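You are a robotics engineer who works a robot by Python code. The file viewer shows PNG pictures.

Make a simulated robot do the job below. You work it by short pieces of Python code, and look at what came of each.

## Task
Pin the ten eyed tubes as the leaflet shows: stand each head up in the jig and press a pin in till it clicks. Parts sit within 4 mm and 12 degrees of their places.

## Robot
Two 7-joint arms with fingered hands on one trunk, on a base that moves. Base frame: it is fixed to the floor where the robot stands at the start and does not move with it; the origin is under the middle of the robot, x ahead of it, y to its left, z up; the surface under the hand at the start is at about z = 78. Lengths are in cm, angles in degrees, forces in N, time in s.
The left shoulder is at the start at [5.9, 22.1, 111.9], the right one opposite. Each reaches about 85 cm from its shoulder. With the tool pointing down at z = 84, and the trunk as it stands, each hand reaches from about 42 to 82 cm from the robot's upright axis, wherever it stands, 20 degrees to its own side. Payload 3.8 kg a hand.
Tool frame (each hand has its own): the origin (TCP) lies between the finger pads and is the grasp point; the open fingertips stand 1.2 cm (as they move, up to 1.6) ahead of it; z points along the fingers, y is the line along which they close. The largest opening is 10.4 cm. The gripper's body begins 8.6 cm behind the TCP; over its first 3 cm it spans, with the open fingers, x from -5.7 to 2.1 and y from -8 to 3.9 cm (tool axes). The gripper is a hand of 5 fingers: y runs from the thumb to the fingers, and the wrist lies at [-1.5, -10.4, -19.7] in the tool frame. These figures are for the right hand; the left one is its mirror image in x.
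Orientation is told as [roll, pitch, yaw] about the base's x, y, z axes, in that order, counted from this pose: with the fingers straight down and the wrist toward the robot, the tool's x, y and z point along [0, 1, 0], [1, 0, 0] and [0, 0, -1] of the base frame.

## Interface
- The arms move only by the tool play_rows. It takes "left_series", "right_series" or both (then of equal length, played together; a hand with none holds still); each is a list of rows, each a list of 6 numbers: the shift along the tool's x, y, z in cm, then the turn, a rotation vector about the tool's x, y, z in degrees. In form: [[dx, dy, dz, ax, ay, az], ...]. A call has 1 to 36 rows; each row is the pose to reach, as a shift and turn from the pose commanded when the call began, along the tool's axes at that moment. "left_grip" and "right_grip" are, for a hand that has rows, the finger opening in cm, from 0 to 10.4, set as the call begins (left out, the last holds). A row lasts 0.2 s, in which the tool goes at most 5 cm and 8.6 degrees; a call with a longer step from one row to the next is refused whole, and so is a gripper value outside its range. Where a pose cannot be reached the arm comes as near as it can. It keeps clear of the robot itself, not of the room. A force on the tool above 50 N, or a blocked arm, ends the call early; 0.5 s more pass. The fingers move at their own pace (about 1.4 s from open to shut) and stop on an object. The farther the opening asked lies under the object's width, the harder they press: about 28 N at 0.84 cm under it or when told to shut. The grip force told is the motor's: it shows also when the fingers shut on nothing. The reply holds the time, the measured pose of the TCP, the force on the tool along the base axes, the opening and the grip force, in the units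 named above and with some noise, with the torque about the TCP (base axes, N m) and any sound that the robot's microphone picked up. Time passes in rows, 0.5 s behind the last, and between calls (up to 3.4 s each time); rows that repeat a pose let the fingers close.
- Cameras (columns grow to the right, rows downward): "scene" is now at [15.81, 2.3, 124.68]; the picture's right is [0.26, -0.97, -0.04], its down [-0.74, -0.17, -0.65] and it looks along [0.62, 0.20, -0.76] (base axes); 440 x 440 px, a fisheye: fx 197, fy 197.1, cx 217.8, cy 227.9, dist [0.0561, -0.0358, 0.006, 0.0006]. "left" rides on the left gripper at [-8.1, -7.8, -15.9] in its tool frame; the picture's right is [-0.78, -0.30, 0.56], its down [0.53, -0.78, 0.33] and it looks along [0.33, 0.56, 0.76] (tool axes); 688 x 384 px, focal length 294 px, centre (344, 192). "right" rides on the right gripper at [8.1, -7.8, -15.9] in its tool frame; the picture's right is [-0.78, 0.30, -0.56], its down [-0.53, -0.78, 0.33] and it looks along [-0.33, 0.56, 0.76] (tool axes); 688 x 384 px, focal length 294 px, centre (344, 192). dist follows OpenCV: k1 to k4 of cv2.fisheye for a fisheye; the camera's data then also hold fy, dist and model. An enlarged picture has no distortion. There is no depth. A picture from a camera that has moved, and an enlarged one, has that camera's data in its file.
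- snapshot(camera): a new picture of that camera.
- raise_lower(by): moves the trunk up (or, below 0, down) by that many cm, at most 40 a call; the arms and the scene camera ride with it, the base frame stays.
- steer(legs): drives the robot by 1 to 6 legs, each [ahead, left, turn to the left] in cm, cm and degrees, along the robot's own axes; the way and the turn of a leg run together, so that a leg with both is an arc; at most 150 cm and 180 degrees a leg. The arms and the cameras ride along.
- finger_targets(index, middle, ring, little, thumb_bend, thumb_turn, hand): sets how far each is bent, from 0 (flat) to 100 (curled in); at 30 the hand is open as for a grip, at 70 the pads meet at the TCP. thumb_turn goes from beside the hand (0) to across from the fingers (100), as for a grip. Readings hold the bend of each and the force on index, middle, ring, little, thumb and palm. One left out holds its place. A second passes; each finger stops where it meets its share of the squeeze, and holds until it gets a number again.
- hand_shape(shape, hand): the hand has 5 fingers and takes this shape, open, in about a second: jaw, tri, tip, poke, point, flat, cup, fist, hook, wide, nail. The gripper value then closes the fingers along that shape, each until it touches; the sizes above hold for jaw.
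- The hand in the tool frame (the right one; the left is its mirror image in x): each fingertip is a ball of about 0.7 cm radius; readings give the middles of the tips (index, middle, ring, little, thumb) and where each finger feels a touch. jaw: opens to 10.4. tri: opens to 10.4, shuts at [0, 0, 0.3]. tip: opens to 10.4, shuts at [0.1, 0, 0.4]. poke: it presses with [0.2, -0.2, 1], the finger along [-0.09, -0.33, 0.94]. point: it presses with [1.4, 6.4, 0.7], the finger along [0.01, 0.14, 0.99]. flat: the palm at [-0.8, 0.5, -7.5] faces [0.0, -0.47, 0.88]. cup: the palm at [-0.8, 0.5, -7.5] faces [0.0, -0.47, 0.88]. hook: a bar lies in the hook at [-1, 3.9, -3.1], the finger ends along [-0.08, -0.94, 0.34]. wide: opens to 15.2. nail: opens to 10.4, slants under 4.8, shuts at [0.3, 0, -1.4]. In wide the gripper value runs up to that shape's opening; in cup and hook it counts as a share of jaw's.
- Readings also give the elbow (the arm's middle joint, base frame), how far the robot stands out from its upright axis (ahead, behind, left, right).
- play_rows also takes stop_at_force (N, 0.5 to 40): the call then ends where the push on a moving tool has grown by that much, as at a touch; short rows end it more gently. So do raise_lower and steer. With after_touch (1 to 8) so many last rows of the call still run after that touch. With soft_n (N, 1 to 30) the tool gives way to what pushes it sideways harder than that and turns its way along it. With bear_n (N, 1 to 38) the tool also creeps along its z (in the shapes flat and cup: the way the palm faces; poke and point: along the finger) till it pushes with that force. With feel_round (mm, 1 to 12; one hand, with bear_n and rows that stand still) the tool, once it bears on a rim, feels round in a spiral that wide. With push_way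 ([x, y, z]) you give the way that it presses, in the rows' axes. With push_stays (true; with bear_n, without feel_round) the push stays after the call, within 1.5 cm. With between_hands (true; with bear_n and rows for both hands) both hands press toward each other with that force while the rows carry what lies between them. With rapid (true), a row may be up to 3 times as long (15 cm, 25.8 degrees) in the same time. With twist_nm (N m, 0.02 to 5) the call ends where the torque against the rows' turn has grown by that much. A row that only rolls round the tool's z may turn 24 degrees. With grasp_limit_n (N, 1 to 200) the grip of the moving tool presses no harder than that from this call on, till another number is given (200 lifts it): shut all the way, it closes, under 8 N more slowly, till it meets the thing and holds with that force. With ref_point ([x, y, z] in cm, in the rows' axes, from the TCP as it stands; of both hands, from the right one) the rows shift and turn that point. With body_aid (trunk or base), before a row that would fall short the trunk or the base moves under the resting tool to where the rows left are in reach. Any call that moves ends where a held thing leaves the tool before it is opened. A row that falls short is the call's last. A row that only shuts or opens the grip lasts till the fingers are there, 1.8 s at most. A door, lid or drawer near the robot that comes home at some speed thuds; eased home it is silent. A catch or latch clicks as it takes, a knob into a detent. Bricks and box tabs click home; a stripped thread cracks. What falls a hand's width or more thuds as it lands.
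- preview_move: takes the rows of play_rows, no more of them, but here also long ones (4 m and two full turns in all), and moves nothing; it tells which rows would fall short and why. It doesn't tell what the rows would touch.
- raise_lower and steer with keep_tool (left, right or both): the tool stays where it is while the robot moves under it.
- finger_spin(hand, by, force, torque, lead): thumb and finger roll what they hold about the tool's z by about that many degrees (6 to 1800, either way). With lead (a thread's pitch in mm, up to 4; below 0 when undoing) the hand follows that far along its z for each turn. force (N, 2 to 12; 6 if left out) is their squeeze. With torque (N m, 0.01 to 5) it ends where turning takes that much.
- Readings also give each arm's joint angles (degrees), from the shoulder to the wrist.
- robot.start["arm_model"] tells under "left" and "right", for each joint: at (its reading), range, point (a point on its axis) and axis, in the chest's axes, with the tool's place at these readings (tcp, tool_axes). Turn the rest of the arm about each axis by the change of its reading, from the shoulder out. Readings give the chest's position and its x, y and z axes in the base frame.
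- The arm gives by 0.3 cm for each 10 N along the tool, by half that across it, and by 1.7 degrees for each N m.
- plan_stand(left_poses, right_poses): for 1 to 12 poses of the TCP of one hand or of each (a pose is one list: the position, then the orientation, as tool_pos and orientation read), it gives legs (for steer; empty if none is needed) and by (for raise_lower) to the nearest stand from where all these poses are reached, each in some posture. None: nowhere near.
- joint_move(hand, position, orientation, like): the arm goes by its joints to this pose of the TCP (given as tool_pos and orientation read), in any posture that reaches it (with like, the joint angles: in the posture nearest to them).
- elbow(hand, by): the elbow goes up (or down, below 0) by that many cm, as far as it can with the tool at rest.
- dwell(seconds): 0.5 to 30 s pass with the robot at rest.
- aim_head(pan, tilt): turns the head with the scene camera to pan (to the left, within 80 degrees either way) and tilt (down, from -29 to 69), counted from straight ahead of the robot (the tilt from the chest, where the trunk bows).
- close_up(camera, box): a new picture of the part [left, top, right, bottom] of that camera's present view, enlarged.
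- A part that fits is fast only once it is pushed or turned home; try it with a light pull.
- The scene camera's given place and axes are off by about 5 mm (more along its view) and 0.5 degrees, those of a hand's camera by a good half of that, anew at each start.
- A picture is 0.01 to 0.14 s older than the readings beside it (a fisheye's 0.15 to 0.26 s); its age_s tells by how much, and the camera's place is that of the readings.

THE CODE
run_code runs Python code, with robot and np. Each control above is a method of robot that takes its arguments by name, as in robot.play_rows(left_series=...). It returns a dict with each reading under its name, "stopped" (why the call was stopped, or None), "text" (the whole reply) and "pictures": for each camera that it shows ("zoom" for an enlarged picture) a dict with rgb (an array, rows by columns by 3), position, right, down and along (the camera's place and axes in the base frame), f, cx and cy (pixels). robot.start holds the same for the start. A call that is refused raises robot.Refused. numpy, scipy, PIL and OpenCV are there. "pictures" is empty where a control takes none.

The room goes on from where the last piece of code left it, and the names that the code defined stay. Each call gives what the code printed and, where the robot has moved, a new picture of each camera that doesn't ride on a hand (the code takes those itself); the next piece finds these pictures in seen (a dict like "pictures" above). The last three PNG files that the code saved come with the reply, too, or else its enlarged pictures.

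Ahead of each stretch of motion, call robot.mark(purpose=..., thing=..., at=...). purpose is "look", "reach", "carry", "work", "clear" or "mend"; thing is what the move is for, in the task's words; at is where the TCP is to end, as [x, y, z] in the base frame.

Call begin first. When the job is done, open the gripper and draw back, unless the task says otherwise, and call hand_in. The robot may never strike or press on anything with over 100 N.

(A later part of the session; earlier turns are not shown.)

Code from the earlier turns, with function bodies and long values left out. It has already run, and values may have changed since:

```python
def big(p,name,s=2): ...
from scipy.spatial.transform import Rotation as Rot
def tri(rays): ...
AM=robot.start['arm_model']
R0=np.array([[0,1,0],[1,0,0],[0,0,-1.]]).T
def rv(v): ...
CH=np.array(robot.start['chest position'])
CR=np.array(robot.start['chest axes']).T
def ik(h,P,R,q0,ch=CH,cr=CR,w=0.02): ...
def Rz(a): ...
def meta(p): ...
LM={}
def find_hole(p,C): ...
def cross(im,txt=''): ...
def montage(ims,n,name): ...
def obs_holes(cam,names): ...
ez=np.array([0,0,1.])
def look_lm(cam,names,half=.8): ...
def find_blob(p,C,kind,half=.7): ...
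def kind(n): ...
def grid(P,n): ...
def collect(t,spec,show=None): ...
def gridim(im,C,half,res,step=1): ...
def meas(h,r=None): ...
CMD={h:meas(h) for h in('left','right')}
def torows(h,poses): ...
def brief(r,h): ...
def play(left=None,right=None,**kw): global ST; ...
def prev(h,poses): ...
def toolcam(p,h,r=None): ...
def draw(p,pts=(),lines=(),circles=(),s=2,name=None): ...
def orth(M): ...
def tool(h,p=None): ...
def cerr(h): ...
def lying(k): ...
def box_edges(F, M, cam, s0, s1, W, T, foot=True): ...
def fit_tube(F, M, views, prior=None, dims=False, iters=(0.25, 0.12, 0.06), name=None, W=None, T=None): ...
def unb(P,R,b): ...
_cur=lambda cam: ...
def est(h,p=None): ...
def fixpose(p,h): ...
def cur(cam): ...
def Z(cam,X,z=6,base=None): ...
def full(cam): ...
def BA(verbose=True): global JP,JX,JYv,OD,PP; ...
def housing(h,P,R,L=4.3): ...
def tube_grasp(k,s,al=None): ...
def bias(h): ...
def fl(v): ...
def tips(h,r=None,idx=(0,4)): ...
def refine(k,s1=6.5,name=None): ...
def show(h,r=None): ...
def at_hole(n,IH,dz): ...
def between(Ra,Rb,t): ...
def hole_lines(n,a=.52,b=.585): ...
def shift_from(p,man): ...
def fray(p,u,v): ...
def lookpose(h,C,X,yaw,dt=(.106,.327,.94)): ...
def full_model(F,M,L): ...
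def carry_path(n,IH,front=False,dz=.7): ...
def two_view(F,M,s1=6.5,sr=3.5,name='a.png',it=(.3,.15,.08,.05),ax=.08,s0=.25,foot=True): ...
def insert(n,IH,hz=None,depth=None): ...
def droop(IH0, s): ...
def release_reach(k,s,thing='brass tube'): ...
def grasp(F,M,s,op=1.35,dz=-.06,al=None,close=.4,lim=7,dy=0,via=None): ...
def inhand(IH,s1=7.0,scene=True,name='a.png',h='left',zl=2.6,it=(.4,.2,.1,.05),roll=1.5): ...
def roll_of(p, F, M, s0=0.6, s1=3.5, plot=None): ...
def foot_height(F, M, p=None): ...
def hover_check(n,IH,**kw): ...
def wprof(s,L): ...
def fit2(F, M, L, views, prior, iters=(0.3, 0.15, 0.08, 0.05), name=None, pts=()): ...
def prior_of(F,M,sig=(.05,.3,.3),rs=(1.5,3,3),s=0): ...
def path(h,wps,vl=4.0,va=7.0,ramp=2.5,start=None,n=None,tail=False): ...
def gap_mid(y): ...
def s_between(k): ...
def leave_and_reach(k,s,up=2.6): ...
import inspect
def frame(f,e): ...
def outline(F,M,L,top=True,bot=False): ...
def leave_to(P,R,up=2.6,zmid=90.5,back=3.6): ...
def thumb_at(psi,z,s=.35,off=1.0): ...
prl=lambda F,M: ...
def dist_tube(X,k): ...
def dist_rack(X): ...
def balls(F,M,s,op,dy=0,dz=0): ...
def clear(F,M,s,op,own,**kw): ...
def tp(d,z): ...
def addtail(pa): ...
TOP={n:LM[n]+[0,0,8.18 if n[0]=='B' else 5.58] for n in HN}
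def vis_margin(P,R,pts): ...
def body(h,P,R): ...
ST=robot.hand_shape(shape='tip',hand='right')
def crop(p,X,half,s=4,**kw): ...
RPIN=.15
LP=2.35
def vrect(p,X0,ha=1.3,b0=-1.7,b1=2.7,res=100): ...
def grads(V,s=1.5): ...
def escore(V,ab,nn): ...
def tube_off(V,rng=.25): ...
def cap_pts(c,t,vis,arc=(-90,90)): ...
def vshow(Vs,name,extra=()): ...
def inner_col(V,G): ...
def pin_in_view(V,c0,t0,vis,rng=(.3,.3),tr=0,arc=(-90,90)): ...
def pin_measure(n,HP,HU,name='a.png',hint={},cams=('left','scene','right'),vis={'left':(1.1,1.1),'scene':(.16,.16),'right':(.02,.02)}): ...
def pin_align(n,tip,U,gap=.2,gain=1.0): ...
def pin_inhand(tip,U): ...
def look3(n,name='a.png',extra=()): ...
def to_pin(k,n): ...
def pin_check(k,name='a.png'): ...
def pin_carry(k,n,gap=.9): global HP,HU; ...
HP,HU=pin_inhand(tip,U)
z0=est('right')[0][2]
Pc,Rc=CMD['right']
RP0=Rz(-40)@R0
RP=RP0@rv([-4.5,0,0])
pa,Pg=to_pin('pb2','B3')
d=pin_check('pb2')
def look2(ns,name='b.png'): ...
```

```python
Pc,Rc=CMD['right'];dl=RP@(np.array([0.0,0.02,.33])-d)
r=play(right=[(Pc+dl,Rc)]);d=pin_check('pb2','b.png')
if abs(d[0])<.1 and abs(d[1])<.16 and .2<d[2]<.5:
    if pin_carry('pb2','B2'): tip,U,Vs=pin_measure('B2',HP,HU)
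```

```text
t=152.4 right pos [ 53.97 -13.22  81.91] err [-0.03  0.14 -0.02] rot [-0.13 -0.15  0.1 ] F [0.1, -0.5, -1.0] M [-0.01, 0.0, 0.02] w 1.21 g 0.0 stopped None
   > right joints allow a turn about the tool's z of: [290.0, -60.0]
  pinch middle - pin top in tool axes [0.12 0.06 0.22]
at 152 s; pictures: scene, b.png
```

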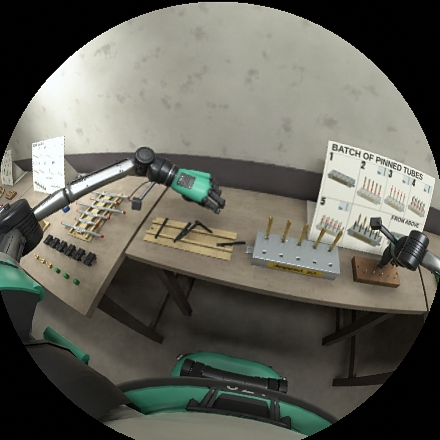

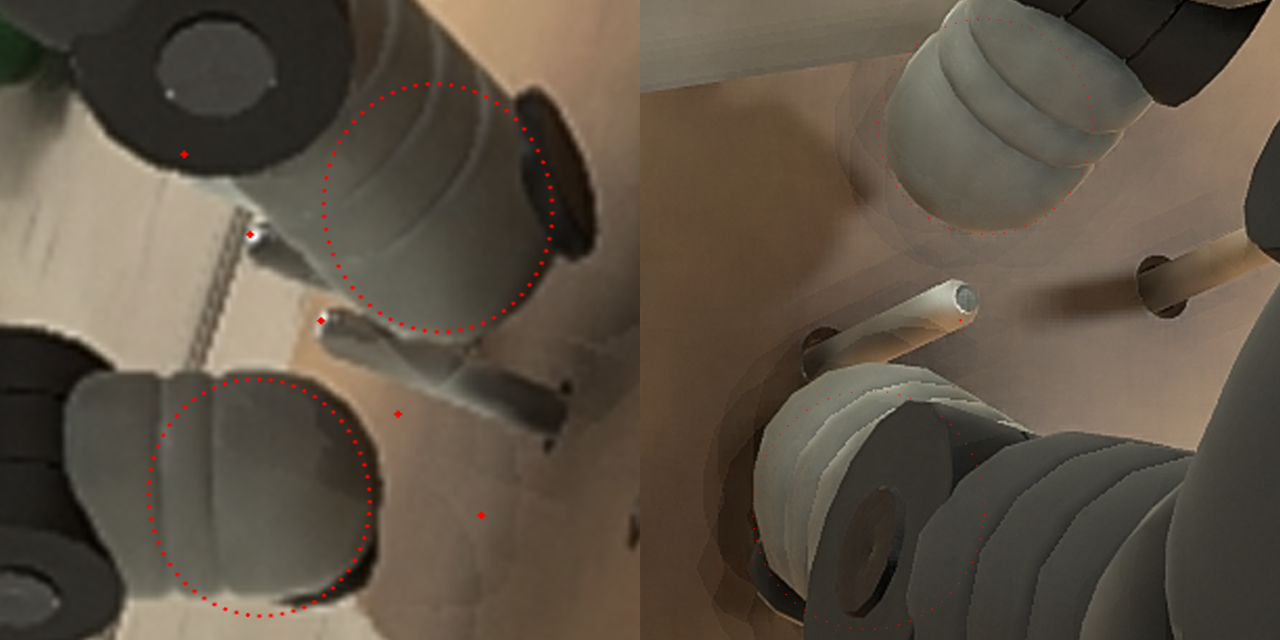

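```python
def pin_carry(k,n,gap=.7,dl=(0,0,0)):
    global HP,HU
    Pc,Rc=CMD['right']
    r=play(right=[(Pc+RP@np.array(dl,float),Rc)],right_grip=.05,grasp_limit_n=4);show('right')
    if min(r['right_finger forces'][0],r['right_finger forces'][4])<1.5: print('weak pinch');return False
    P,R=est('right');HP=R.T@(LM[k]-P);HU=R.T@ez;print('  pin top in tool',HP)
    Pc,Rc=CMD['right'];Ph=TOP[n]+[0,0,LP+gap]-RP@HP
    pa=[(Pc+[0,0,.4],Rc),(Pc+[0,0,1.1],Rc)]
    zt_=95.6 if n[0]=='B' else 93.0;xm=Ph[0] if n[0]=='B' else 50.0
    w=[(Pc+[0,.3,4],Rc),(np.array([(xm+Pc[0])/2,-3,zt_-2.5]),RP)]
    if Ph[1]>7: w+=[(np.array([xm,2.0,zt_]),RP)]
    w+=[(np.array([xm,Ph[1]-2.6,zt_]),RP),(Ph+[0,0,1.0],RP),(Ph,RP)]
    pa+=path('right',w,vl=4.2,start=pa[-1],tail=True)
    robot.mark(purpose='carry',thing='pin',at=fl(Ph))
    r=play(right=pa);show('right');return True
src=inspect.getsource(pin_measure).replace("BOFF[V['cam']])/.07","BOFF[V['cam']])/(.04 if V['cam']=='left' else .25)");exec(src)
if pin_carry('pb2','B2',dl=(-.04,0,.07)): tip,U,Vs=pin_measure('B2',HP,HU)
```

```text
t=153.7 right pos [ 53.94 -13.18  81.87] err [-0.04  0.21  0.01] rot [-0.05 -0.22  0.11] F [2.5, 2.3, -0.2] M [-0.02, 0.0, -0.01] w 0.02 g 3.0 stopped None
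   > right joints allow a turn about the tool's z of: [290.0, -60.0]
  tips [[0.23, 0.11, 0.3], [-0.92, -0.28, -5.11], [0.05, -0.77, 0.3]] forces [3.7, 0.1, 0.0, 0.0, 2.5, 0.1] touch [[-0.07, -0.13, 0.35], None, None, None, [-0.06, -0.26, 0.33]]
  pin top in tool [-0.08  0.05  0.13]
t=157.1 right pos [55.13 13.96 93.32] err [-0.04  0.17 -0.1 ] rot [-0.13 -0.15  0.1 ] F [-0.4, 0.4, 0.5] M [-0.01, 0.01, 0.01] w 0.02 g 4.5 stopped None
   > right joints allow a turn about the tool's z of: [260.0, -90.0]
  tips [[0.23, 0.11, 0.3], [-0.79, -0.42, -4.71], [-0.06, -0.7, 0.24]] forces [0.2, 0.1, 0.1, 0.1, 0.1, 0.0] touch None
  left: tube off 0.013 dw 0.015 pin lateral 0.041 b 1.01 tilt -4.1 score 0.169
  scene: tube off -0.010 dw 0.020 pin lateral -0.083 b 0.53 tilt -3.4 score 0.226
  right: tube off -0.002 dw 0.055 pin lateral 0.035 b 0.39 tilt -5.8 score 0.327
  res [-0.0, -0.2, 0.8, -0.0, 0.2, 0.5, 0.6, 1.7, 0.3, 0.9, 0.5, 0.0]
  tip-bore [-0.069, 0.106, 0.919] axis [0.059, 0.006, 0.998] top-pred [0.12 0.02 0.26]
at 161 s; pictures: scene, a.png
```

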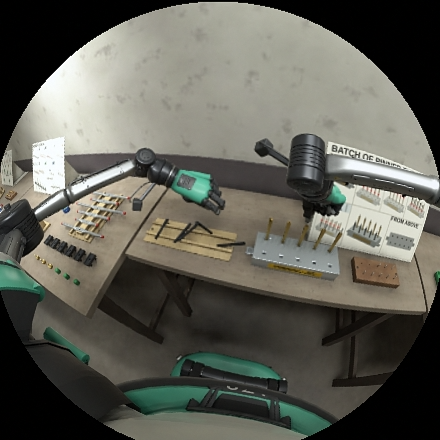

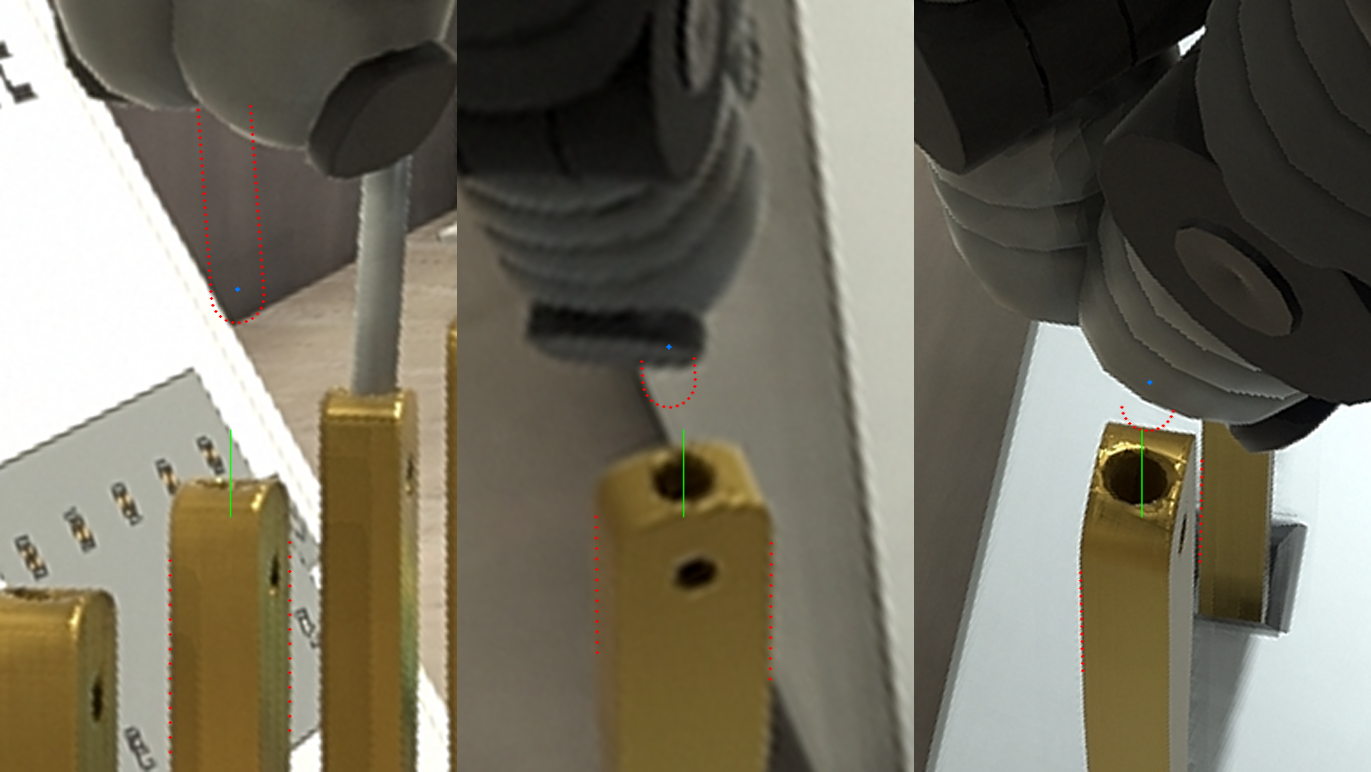

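```python
print(ST['text'][-600:])
pts=[LM[k] for k in LM if k[0]=='p']
draw(Z('scene',np.array([53,-11,80]),4),name='a.png',s=3)
big(full('right'),'b.png',2)
draw(Z('left',np.array([53,-8,81]),6),name='c.png')
```

```text
, 0.1, 0.1, 0.1, 0.1, 0.0]
right_fingertips: [[0.23, 0.11, 0.3], [-0.79, -0.42, -4.71], [-2.57, -0.73, -5.53], [-3.59, -0.77, -6.23], [-0.06, -0.7, 0.24]]
right_joint angles: [110.6, 30.9, -101.5, 113.4, -119.3, 102.8, -60.2]
right_elbow: [37.11, -11.38, 116.9]
right joints allow a turn about the tool's z of: [260.0, -90.0]
trunk travel left (down, up): [-20.3, 25.4]
robot x, y, heading: [4.82, 23.08, 0.0]
stands out: [56.4, 36.2, 53.3, 40.6]
chest position: [6.89, 23.37, 113.14]
chest axes: [[0.9861, 0.0001, -0.1663], [-0.0001, 1.0, 0.0], [0.1663, 0.0001, 0.9861]]
head pan, tilt: [15.0, 39.5]
at 165 s; pictures: a.png, b.png, c.png
```

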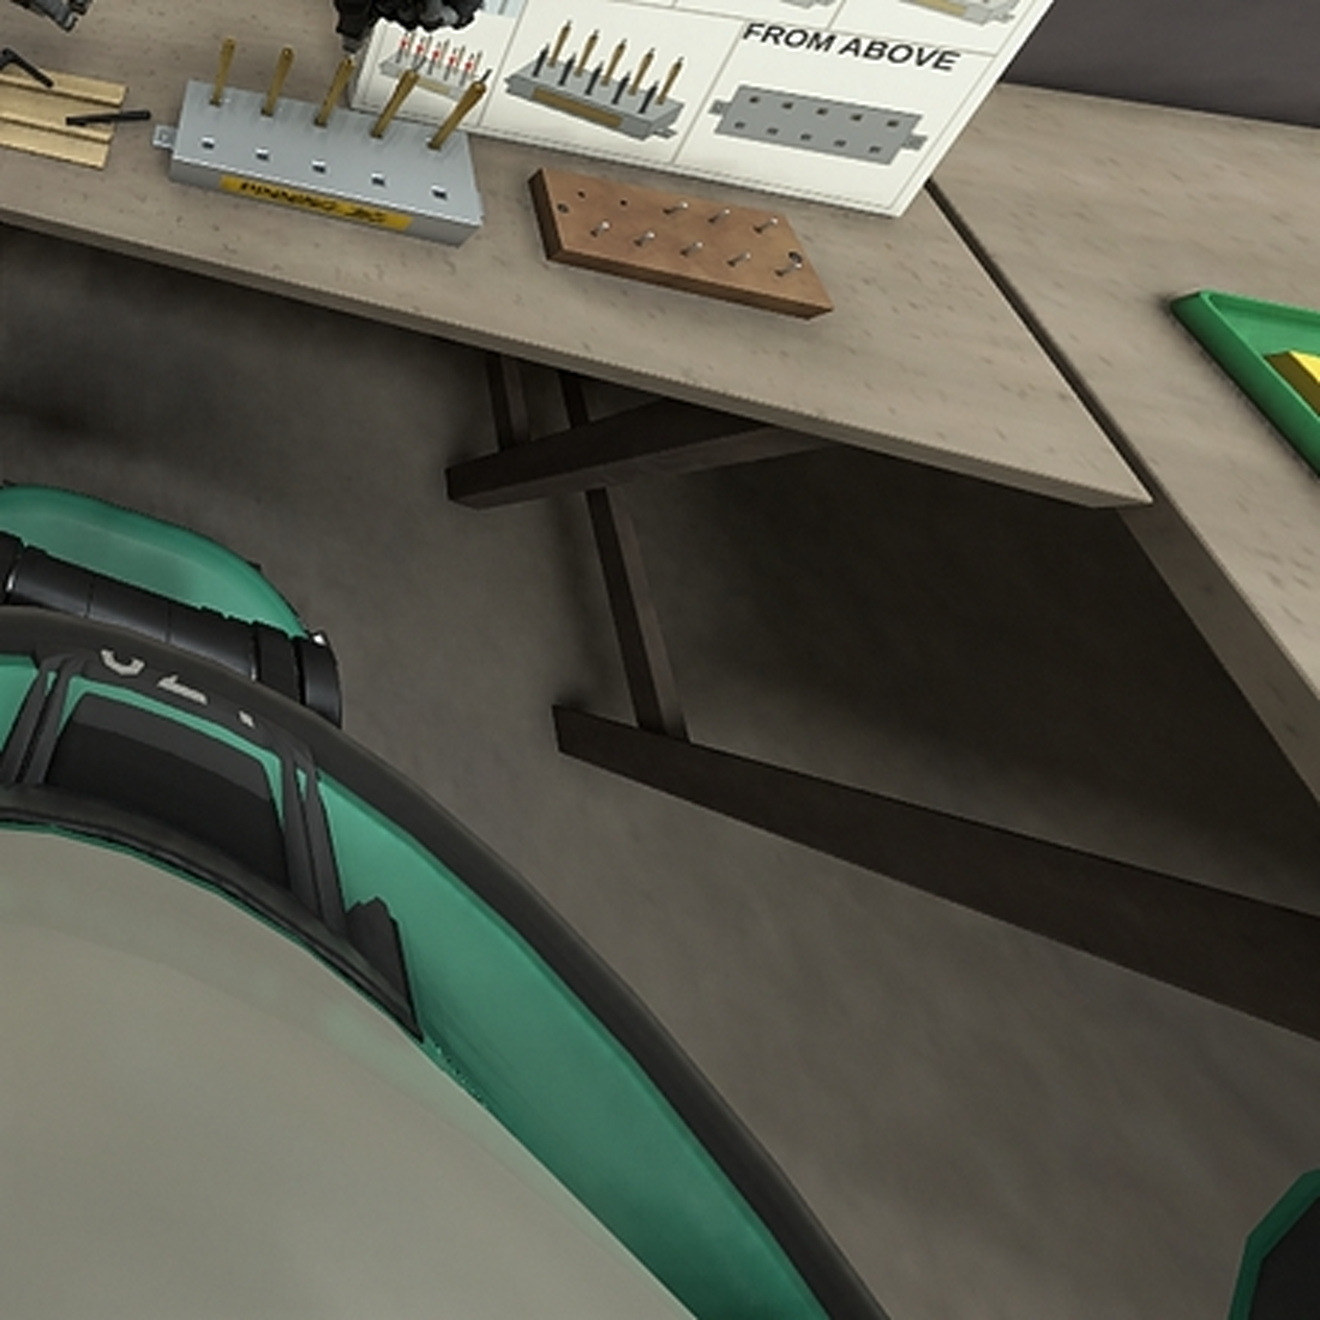

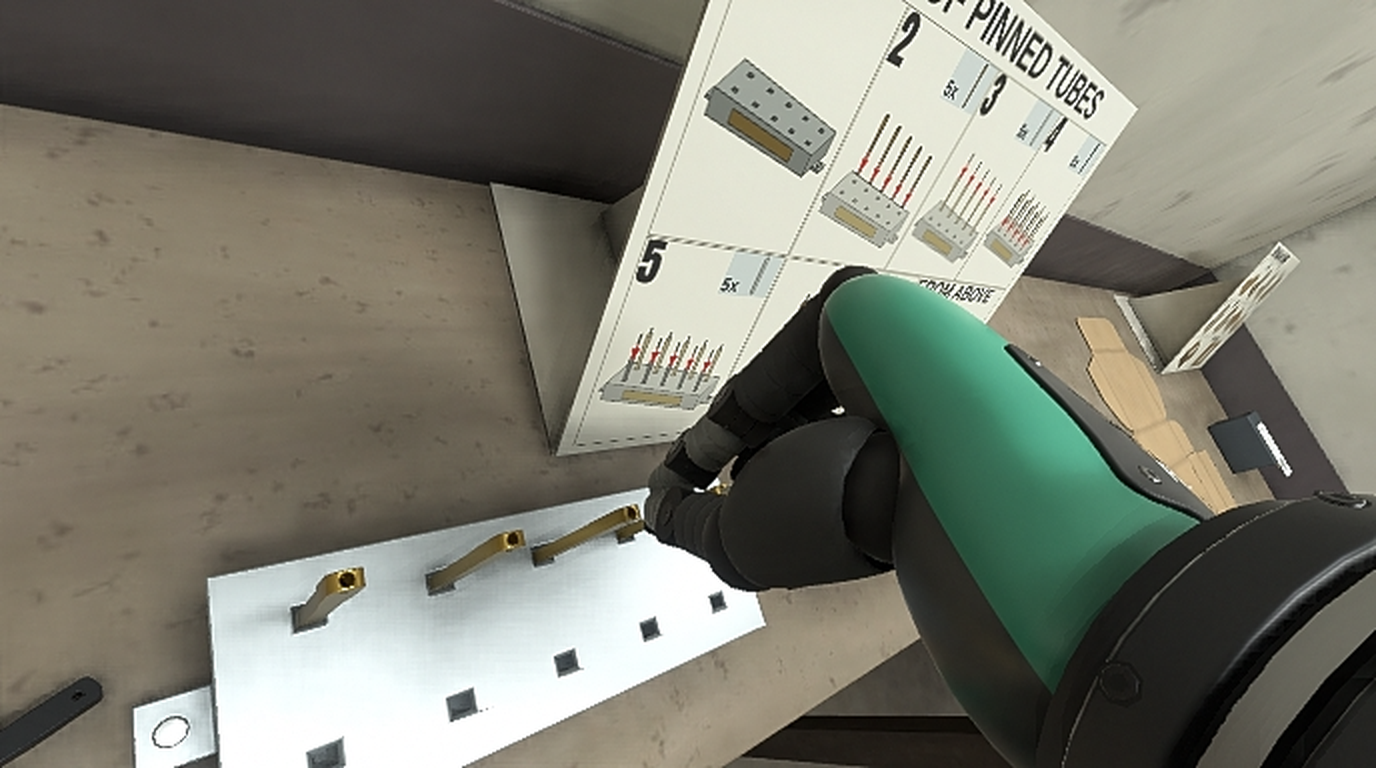

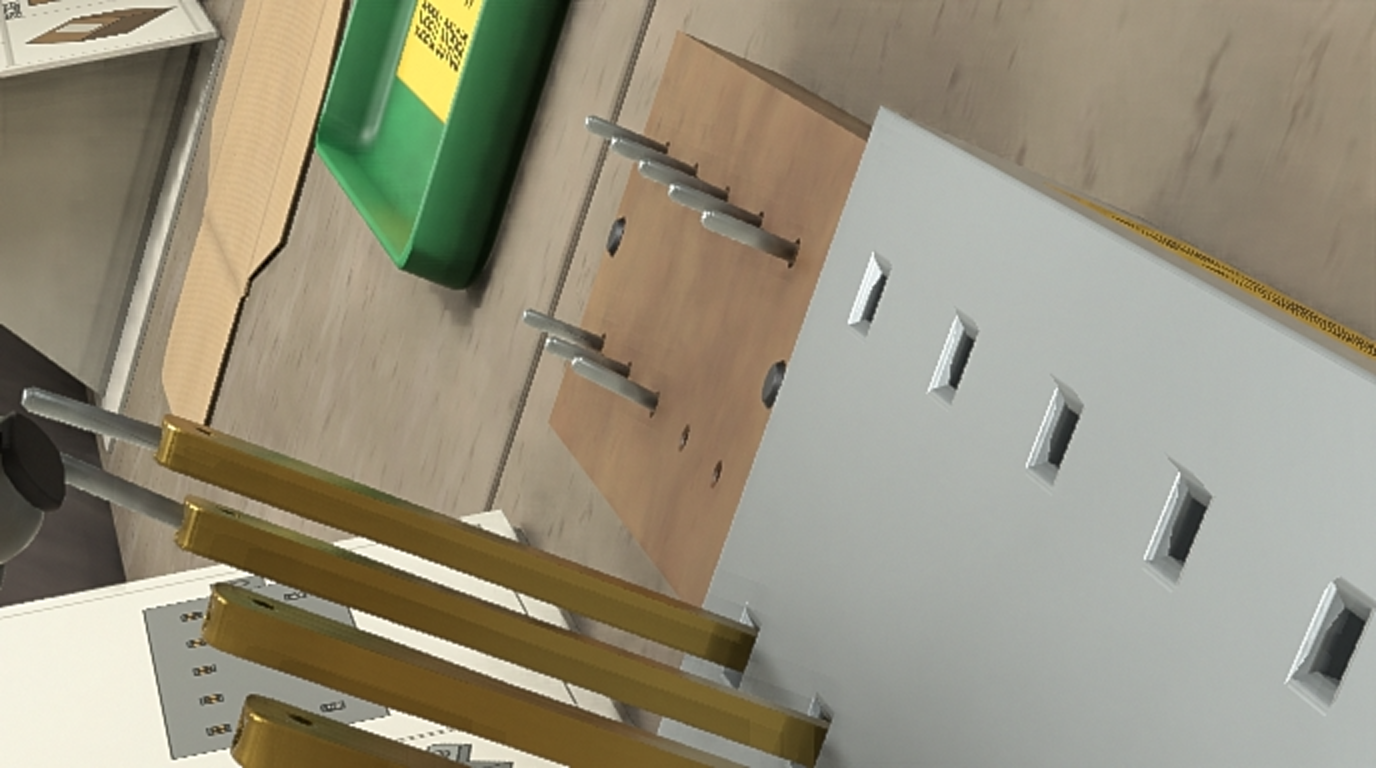

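```python
print(AM['right']['range'])
for ps in (-40,-55,-65,-80):
    Rr=Rz(ps)@R0@rv([-4.5,0,0]);q=ST['right_joint angles'];o=[]
    for X in (LM['pb2'],LM['pf4'],TOP['B2']+[0,0,2],TOP['B0']+[0,0,3],TOP['F0']+[0,0,2]):
        q_,e,mar,el=ik('right',X,Rr,q);o.append((round(e,2),round(mar),q_[5].round()))
    print(ps,[tuple(map(float,a)) for a in o])
    print('   ',robot.preview_move(right_series=torows('right',[(TOP['B0']+[0,0,4],Rr),(TOP['B4']+[0,0,5],Rr),(LM['pb2'],Rr)]))['text'].split('\n')[0])
def pin_top(k,cams=('left','scene'),name='a.png',X0=None):
    X0=LM[k] if X0 is None else X0;Vs=[];rays=[]
    for c in cams:
        V=vrect(Z(c,X0-[0,0,.4],12 if c=='scene' else 6),X0,ha=1.3,b0=-1.9,b1=1.3);grads(V,2 if c!='right' else 1.3);V['cam']=c+'_'
        c0=V['to'](X0-[0,0,RPIN]);d=V['to'](X0-[0,0,1.2])-c0
        s=pin_in_view(V,c0,np.arctan2(d[0],d[1]),(.45,.45),(.22,.16),tr=6);Vs.append(V)
        Q=X0+V['c'][0]*V['a']+V['c'][1]*V['b'];dd=Q-V['C'];rays.append((V['C'],dd/np.linalg.norm(dd)))
        print('  ',c,V['c'],round(s,2))
    vshow(Vs,name);return rays
rays=pin_top('pb2');X,e=tri(rays);print(X+[0,0,RPIN]-LM['pb2'],e)
rays=pin_top('pb3',name='b.png');X,e=tri(rays);print(X+[0,0,RPIN]-LM['pb3'],e)
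```

```text
[[-66.0, 170.0], [-23.0, 147.0], [-147.0, 147.0], [2.0, 144.0], [-164.0, 164.0], [-115.0, 115.0], [-172.0, 172.0]]
-40 [(0.0, 29.0, 86.0), (0.0, 26.0, 89.0), (0.0, 4.0, 97.0), (5.47, 0.0, 100.0), (4.5, 0.0, 104.0)]
    every row is in reach
-55 [(0.0, 24.0, 91.0), (0.0, 22.0, 93.0), (1.12, 0.0, 110.0), (7.84, 0.0, 105.0), (6.78, 0.0, 109.0)]
    every row is in reach
-65 [(0.0, 22.0, 93.0), (0.0, 20.0, 95.0), (2.63, 0.0, 113.0), (9.31, 0.0, 108.0), (8.15, 0.0, 112.0)]
    every row is in reach
-80 [(0.0, 18.0, 97.0), (0.0, 18.0, 97.0), (4.72, 0.0, 115.0), (11.28, 0.0, 112.0), (9.94, 0.0, 115.0)]
    every row is in reach
   left [ 0.14 -0.07] 0.25
   scene [ 0.2  -0.02] 0.23
[-0.11 -0.19  0.05] [0.013, 0.013]
   left [-0.01 -0.11] 0.26
   scene [-0.03 -0.05] 0.23
[ 0.03 -0.    0.05] [0.017, 0.017]
at 171 s; pictures: scene, a.png, b.png
```

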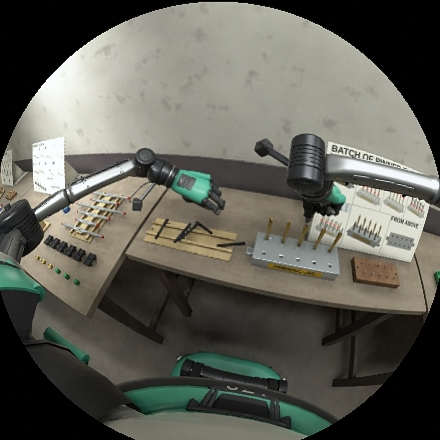

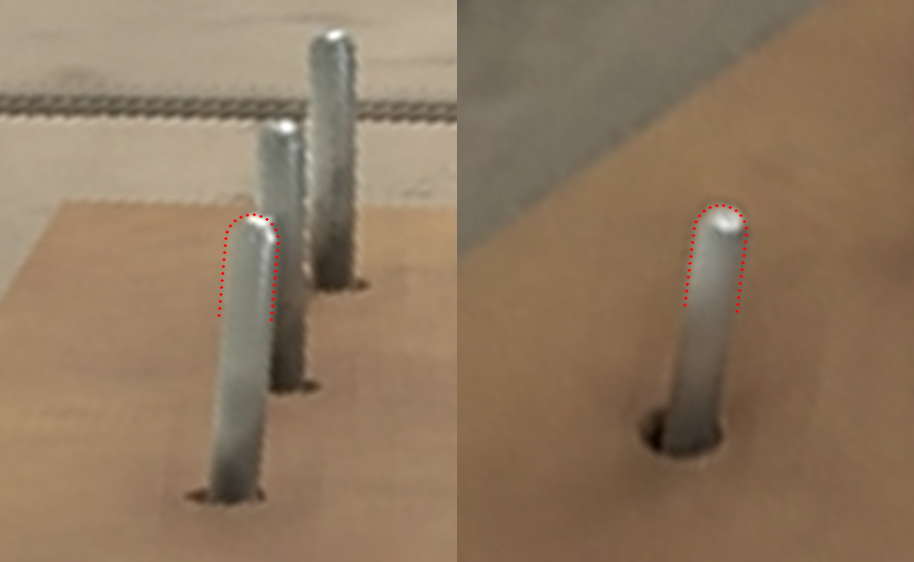

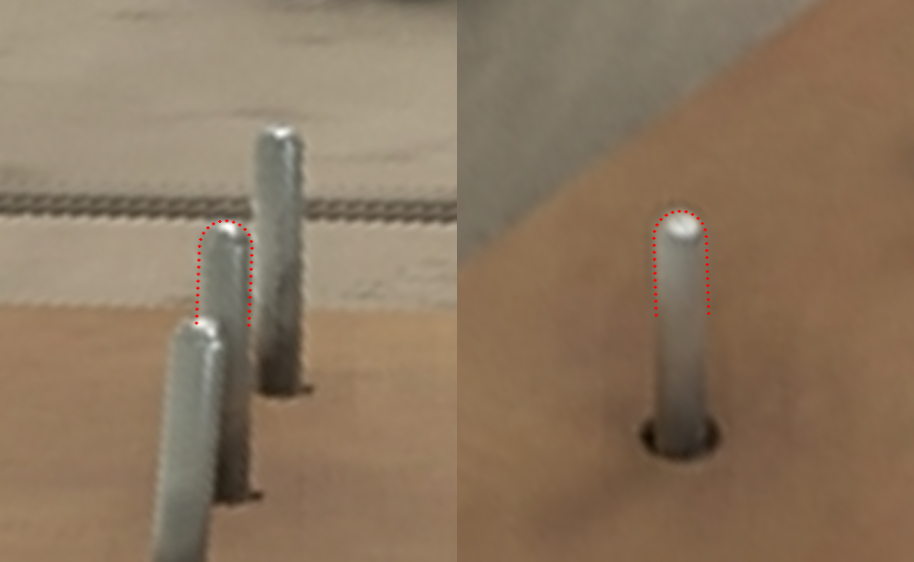

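```python
ch,cr=np.array(ST['chest position']),np.array(ST['chest axes']).T;print(CH,CR,ch)
for ps in (-20,-40,-60):
    Rr=Rz(ps)@R0@rv([-4.5,0,0])
    for X in (TOP['B2']+[0,0,3],TOP['B0']+[0,0,3],TOP['F0']+[0,0,2]):
        q_,e,mar,el=ik('right',X,Rr,ST['right_joint angles'],ch,cr);print(ps,X.round(),q_.round(),round(e,2),round(mar),el.round())
for ps in (-40,-60):
    Rr=Rz(ps)@R0@rv([-4.5,0,0])
    print(robot.preview_move(right_series=torows('right',[(TOP['B1']+[0,0,5],Rr),(TOP['B0']+[0,0,5],Rr),(TOP['B0']+[0,0,1.5],Rr),(TOP['F0']+[0,0,1.5],Rr)]))['text'])
```

```text
[  1.99  -0.05 112.59] [[ 0.99  0.    0.17]
 [ 0.    1.    0.  ]
 [-0.17 -0.    0.99]] [  6.89  23.37 113.14]
-20 [55. 14. 93.] [ 118.   38. -109.  121. -122.   86.  -74.] 0.0 23 [ 35. -15. 119.]
-20 [55. 23. 93.] [ 121.   18. -111.  109. -114.   85.  -67.] 0.0 30 [ 38.  -5. 122.]
-20 [51. 23. 90.] [ 121.   16. -115.  117. -116.   86.  -56.] 0.0 27 [ 38.  -4. 122.]
-40 [55. 14. 93.] [ 125.   27. -116.  113. -109.   91.  -55.] 0.0 24 [ 36.  -9. 123.]
-40 [55. 23. 93.] [ 125.    9. -115.  100. -102.   91.  -52.] 0.0 24 [ 38.  -0. 124.]
-40 [51. 23. 90.] [ 124.    7. -117.  108. -102.   91.  -42.] 0.0 24 [ 38.   0. 123.]
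-60 [55. 14. 93.] [ 128.   17. -120.  103.  -95.   96.  -41.] 0.0 19 [ 37.  -5. 125.]
-60 [55. 23. 93.] [ 125.    1. -117.   88.  -89.   98.  -41.] 0.0 17 [ 38.   3. 124.]
-60 [51. 23. 90.] [ 124.    0. -118.   98.  -89.   97.  -30.] 0.0 18 [ 38.   4. 123.]
every row is in reach
right fingertips at the last pose, as now bent (base frame): [[50.9, 23.0, 88.7], [49.4, 23.0, 93.7], [48.0, 21.9, 94.5], [47.2, 21.2, 95.2], [50.0, 23.4, 88.6]]
every row is in reach
right fingertips at the last pose, as now bent (base frame): [[50.8, 22.9, 88.7], [49.4, 23.4, 93.7], [47.7, 22.8, 94.5], [46.7, 22.4, 95.2], [50.1, 23.5, 88.6]]
at 174 s; pictures: scene
```

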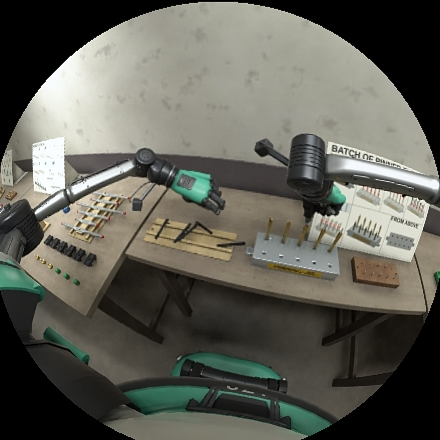

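```python
CH,CR=ch,cr
RP=Rz(-58)@R0@rv([-3.5,0,0])
PC=np.array([.10,.05,.37])   # pinch middle in the hand camera's terms
def pin_own(X0,name='a.png'):
    # pin top in the tool frame, by the hand camera
    P,R=est('right');rays=pin_top(None,cams=('right',),X0=X0,name=name);o,d=rays[0]
    zt_=X0[2]-RPIN+(P[2]-meas('right')[0][2]);Q=o+d*(zt_-o[2])/d[2]+[0,0,RPIN]
    return R.T@(Q-P)
def to_pin(X,Rg,n,up=1.3,dep=.45):
    Pc,Rc=CMD['right'];Pg=X-[0,0,dep]-Rg@PC;zt_=94.6 if n[0]=='B' else 91.9
    w=[(np.array([Pc[0],Pc[1],max(zt_-.7,Pc[2]+.5)]),Rc)]
    xm=Pc[0] if n[0]=='B' else min(Pc[0],50.3)
    w+=[(np.array([xm,Pc[1]-2.2,zt_+.3]),between(Rc,Rg,.2))]
    if Pc[1]>7: w+=[(np.array([xm,3.0,zt_+.2]),between(Rc,Rg,.6))]
    w+=[(np.array([(xm+Pg[0])/2,-2.5,zt_-2.2]),between(Rc,Rg,.85)),(Pg+[0,.8,up+3],Rg),(Pg+[0,0,up],Rg)]
    return path('right',w,vl=4.2,tail=True),Pg
Xp=LM['pb2']+[-.14,-.19,0];Up=np.array([-.07,-.09,1]);Up/=np.linalg.norm(Up)
Rg=Rot.align_vectors([Up],[ez])[0].as_matrix()@RP
pa,Pg=to_pin(Xp,Rg,'B2');print(len(pa),[p.round(1).tolist() for p,_ in pa])
robot.mark(purpose='mend',thing='pin',at=fl(Pg))
r=play(right=pa,right_grip=1.1);show('right')
q=pin_own(Xp);P,R=meas('right');print('pin in tool: own',q,'readings',R.T@(Xp-P))
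```

```text
12 [[55.2, 13.7, 94.1], [55.2, 11.9, 94.9], [55.2, 8.5, 94.9], [55.2, 4.3, 94.8], [54.9, 0.3, 94.0], [54.3, -3.3, 92.0], [54.0, -7.1, 90.2], [53.8, -10.7, 88.1], [53.7, -12.9, 85.6], [53.7, -13.5, 83.7], [53.7, -13.5, 83.1], [53.7, -13.5, 83.0]]
t=176.9 right pos [ 53.41 -13.43  82.84] err [-0.25  0.12 -0.14] rot [ 0.   -0.11 -0.14] F [0.1, -0.1, 0.0] M [-0.02, 0.01, -0.01] w 1.05 g 0.0 stopped None
   > right joints allow a turn about the tool's z of: [270.0, -70.0]
  tips [[0.16, 1.14, 0.37], [-0.79, -0.42, -4.71], [-0.02, -1.45, 0.26]] forces [0.0, 0.0, 0.0, 0.0, 0.0, 0.0] touch None
   right [-0.01 -0.1 ] 0.32
pin in tool: own [0.14 0.15 1.09] readings [0.17 0.26 1.1 ]
at 177 s; pictures: scene, a.png
```

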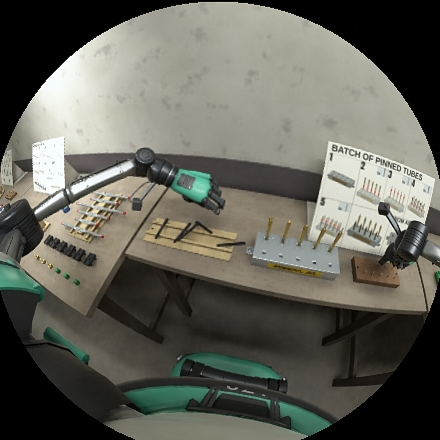

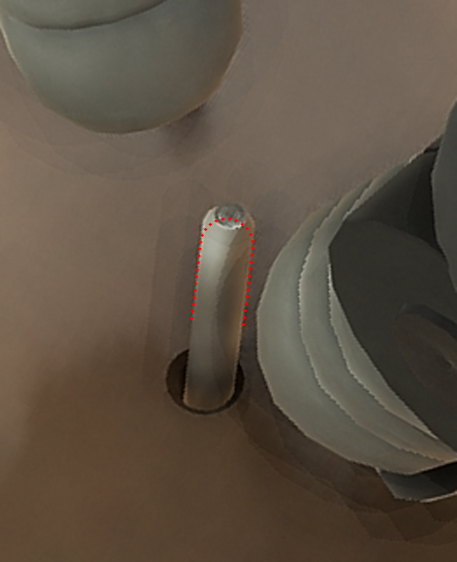

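```python
def pin_own(X0,name='a.png'):
    V=vrect(Z('right',X0-[0,0,.4],6),X0,ha=1.6,b0=-1.9,b1=1.6);grads(V,1.2);V['cam']='r';se=-V['d'][2];ce=np.sqrt(1-se*se)
    th=np.radians(np.arange(0,360,24));Q1=np.c_[.082*np.cos(th),.082*se*np.sin(th)];N1=np.c_[np.cos(th),np.sin(th)]
    best=(-1,)
    g=np.arange(-.26,.26,.007);G=np.stack(np.meshgrid(g,g),-1).reshape(-1,2)
    for t in np.radians(180+np.arange(-9,10,3)):
        Q2,N2=cap_pts(0,t,(.3,.3));Q=np.r_[Q1,Q2+[0,-.075]];N=np.r_[N1,N2]
        s=np.minimum(escore(V,G[:,None]+Q[None],N[None]),.4).mean(1);i=s.argmax()
        if s[i]>best[0]: best=(s[i],G[i],Q)
    V['Q']=best[1]+best[2];vshow([V],name)
    P,R=est('right');Y=X0+best[1][0]*V['a']+best[1][1]*V['b'];d=Y-V['C']
    zt_=X0[2]+(P[2]-meas('right')[0][2]);Y=V['C']+d*(zt_-V['C'][2])/d[2]
    q=R.T@(Y-P);Pm,Rm=meas('right');print('  pin in tool: own',q,'readings',Rm.T@(X0-Pm),'score %.2f'%best[0])
    return q
q=pin_own(Xp)
```

```text
pin in tool: own [0.06 0.24 1.08] readings [0.17 0.26 1.1 ] score 0.28
at 177 s; pictures: a.png
```

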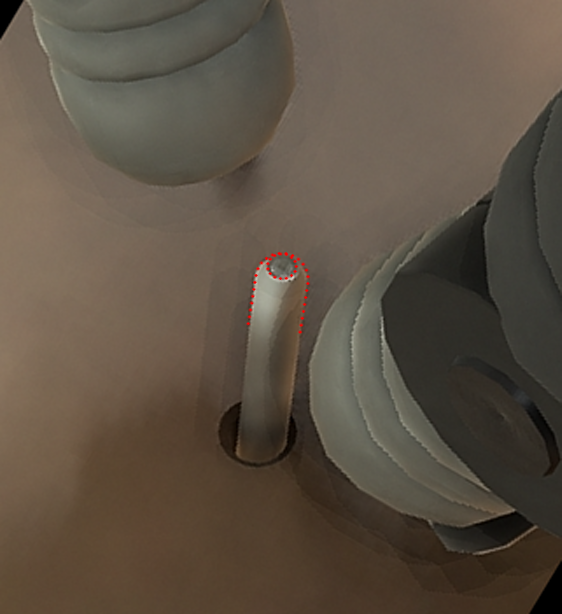

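```python
def pin_down(q,Up=ez,dep=.45):
    Pc,Rc=CMD['right'];tgt=PC+dep*(Rc.T@Up);dl=Rc@(q-tgt)
    pa=[(Pc+dl*[.8,.8,.3],Rc),(Pc+dl*[1,1,.7],Rc),(Pc+dl*[1,1,.93],Rc),(Pc+dl,Rc)]
    r=play(right=pa,stop_at_force=4);show('right');return tgt
tgt=pin_down(q+[.04,0,0],Up)
q=pin_own(Xp);print('off',q-tgt)
T=tips('right')+Rg[:,1]*.09
montage([crop(Z(c,Xp,z),Xp,2.0,circles=[(t,.7) for t in T],pts=[Xp]) for c,z in(('left',6),('scene',12))],2,'b.png')
```

```text
t=178.1 right pos [ 53.89 -13.61  81.83] err [ 0.03  0.03 -0.  ] rot [ 0.   -0.11 -0.14] F [0.0, 0.3, 0.0] M [0.0, 0.01, -0.01] w 1.05 g 0.0 stopped None
   > right joints allow a turn about the tool's z of: [270.0, -70.0]
  tips [[0.16, 1.14, 0.37], [-0.79, -0.42, -4.71], [-0.02, -1.45, 0.26]] forces [0.0, 0.1, 0.0, 0.0, 0.1, 0.0] touch None
  pin in tool: own [-0.06  0.    0.05] readings [-0.03 -0.12  0.05] score 0.33
off [-0.16 -0.07  0.13]
at 178 s; pictures: scene, a.png, b.png
```

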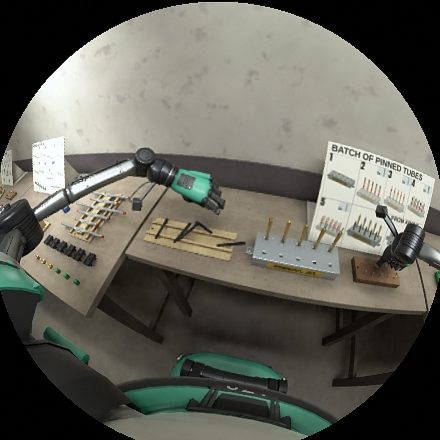

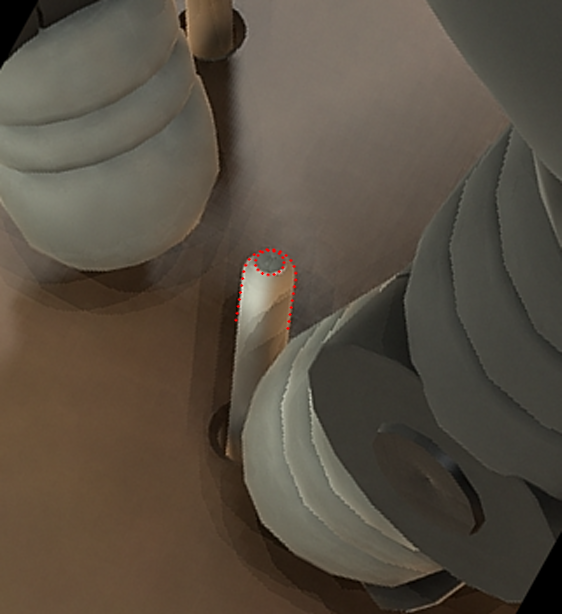

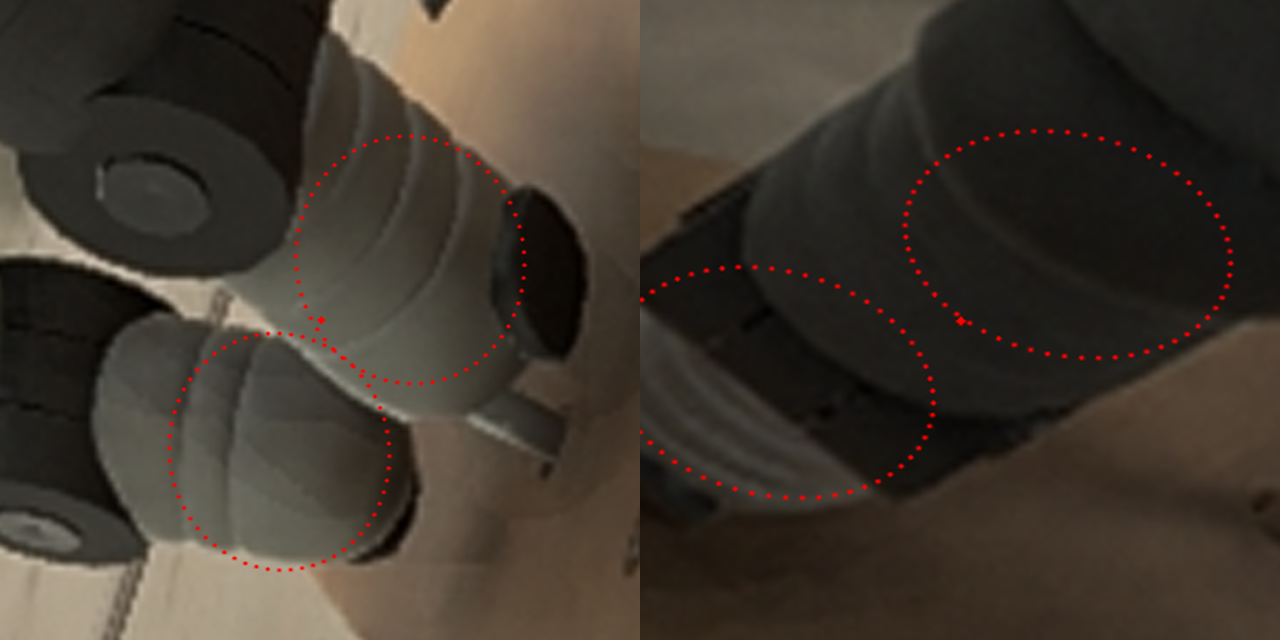

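```python
ERR={'right':[np.array(e) for e in [(0,.03,-.11),(-.06,-.03,-.2),(-.03,.14,-.02),(-.04,.21,.01),(-.04,.17,-.1),(-.25,.12,-.14),(.03,.03,0)]],'left':[]}
_play0=play;_est0=est
def play(left=None,right=None,**kw):
    r=_play0(left=left,right=right,**kw)
    reset=bool(r['stopped']) or 'bear_n' in kw or 'soft_n' in kw
    for h,ps in (('left',left),('right',right)):
        if ps and reset: ERR[h]=[]
        ERR[h].append(meas(h,r)[0]-CMD[h][0])
    return r
def est(h,p=None):
    P,R=_est0(h,p)
    E=ERR[h]
    if len(E)<2: return P,R
    w=.72**np.arange(len(E))[::-1];m=(np.array(E)*w[:,None]).sum(0)/w.sum()
    if np.linalg.norm(E[-1]-m)>.4: return P,R
    return .75*(CMD[h][0]+m)+.25*P,R
def pin_own(X0,name='a.png'):
    V=vrect(Z('right',X0-[0,0,.4],6),X0,ha=1.6,b0=-1.9,b1=1.6);grads(V,1.2);V['cam']='r';se=-V['d'][2]
    th=np.radians(np.arange(0,360,24));Q1=np.c_[.082*np.cos(th),.082*se*np.sin(th)];N1=np.c_[np.cos(th),np.sin(th)]
    best=(-1,);g=np.arange(-.28,.28,.007);G=np.stack(np.meshgrid(g,g),-1).reshape(-1,2)
    for t in np.radians(180+np.arange(-9,10,3)):
        Q2,N2=cap_pts(0,t,(.3,.3));Q=np.r_[Q1,Q2+[0,-.075]];N=np.r_[N1,N2]
        s=np.minimum(escore(V,G[:,None]+Q[None],N[None]),.4).mean(1);i=s.argmax()
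        if s[i]>best[0]: best=(s[i],G[i],Q)
    V['Q']=best[1]+best[2];vshow([V],name)
    P,R=est('right');Y=X0+best[1][0]*V['a']+best[1][1]*V['b'];d=Y-V['C']
    Y=V['C']+d*(X0[2]+.02-V['C'][2])/d[2]
    q=R.T@(Y-P);print('  pin in tool: own',q,'pose',R.T@(X0-P),'score %.2f'%best[0])
    return q
q=pin_own(Xp);off=q-tgt;print('off',off)
Pc,Rc=CMD['right'];dl=Rc@(off*[1,.8,.5])
r=play(right=[(Pc+.8*dl,Rc),(Pc+dl,Rc)])
q=pin_own(Xp);print('off',q-tgt)
T=tips('right')+Rg[:,1]*.09
montage([crop(Z(c,Xp,z),Xp,2.0,circles=[(t,.7) for t in T],pts=[Xp]) for c,z in(('left',6),('scene',12))],2,'b.png')
```

```text
pin in tool: own [-0.03 -0.02 -0.  ] pose [-0.   -0.03  0.02] score 0.33
off [-0.13 -0.1   0.07]
t=178.6 right pos [ 53.64 -13.6   81.71] err [-0.08  0.04 -0.07] rot [ 0.06 -0.19 -0.04] F [-0.7, 0.3, -0.3] M [-0.02, 0.01, -0.02] w 1.05 g 0.1 stopped None
   > right joints allow a turn about the tool's z of: [270.0, -70.0]
  pin in tool: own [ 0.08  0.14 -0.07] pose [ 0.17  0.05 -0.04] score 0.38
off [-0.02  0.06  0.01]
at 179 s; pictures: scene, a.png, b.png
```

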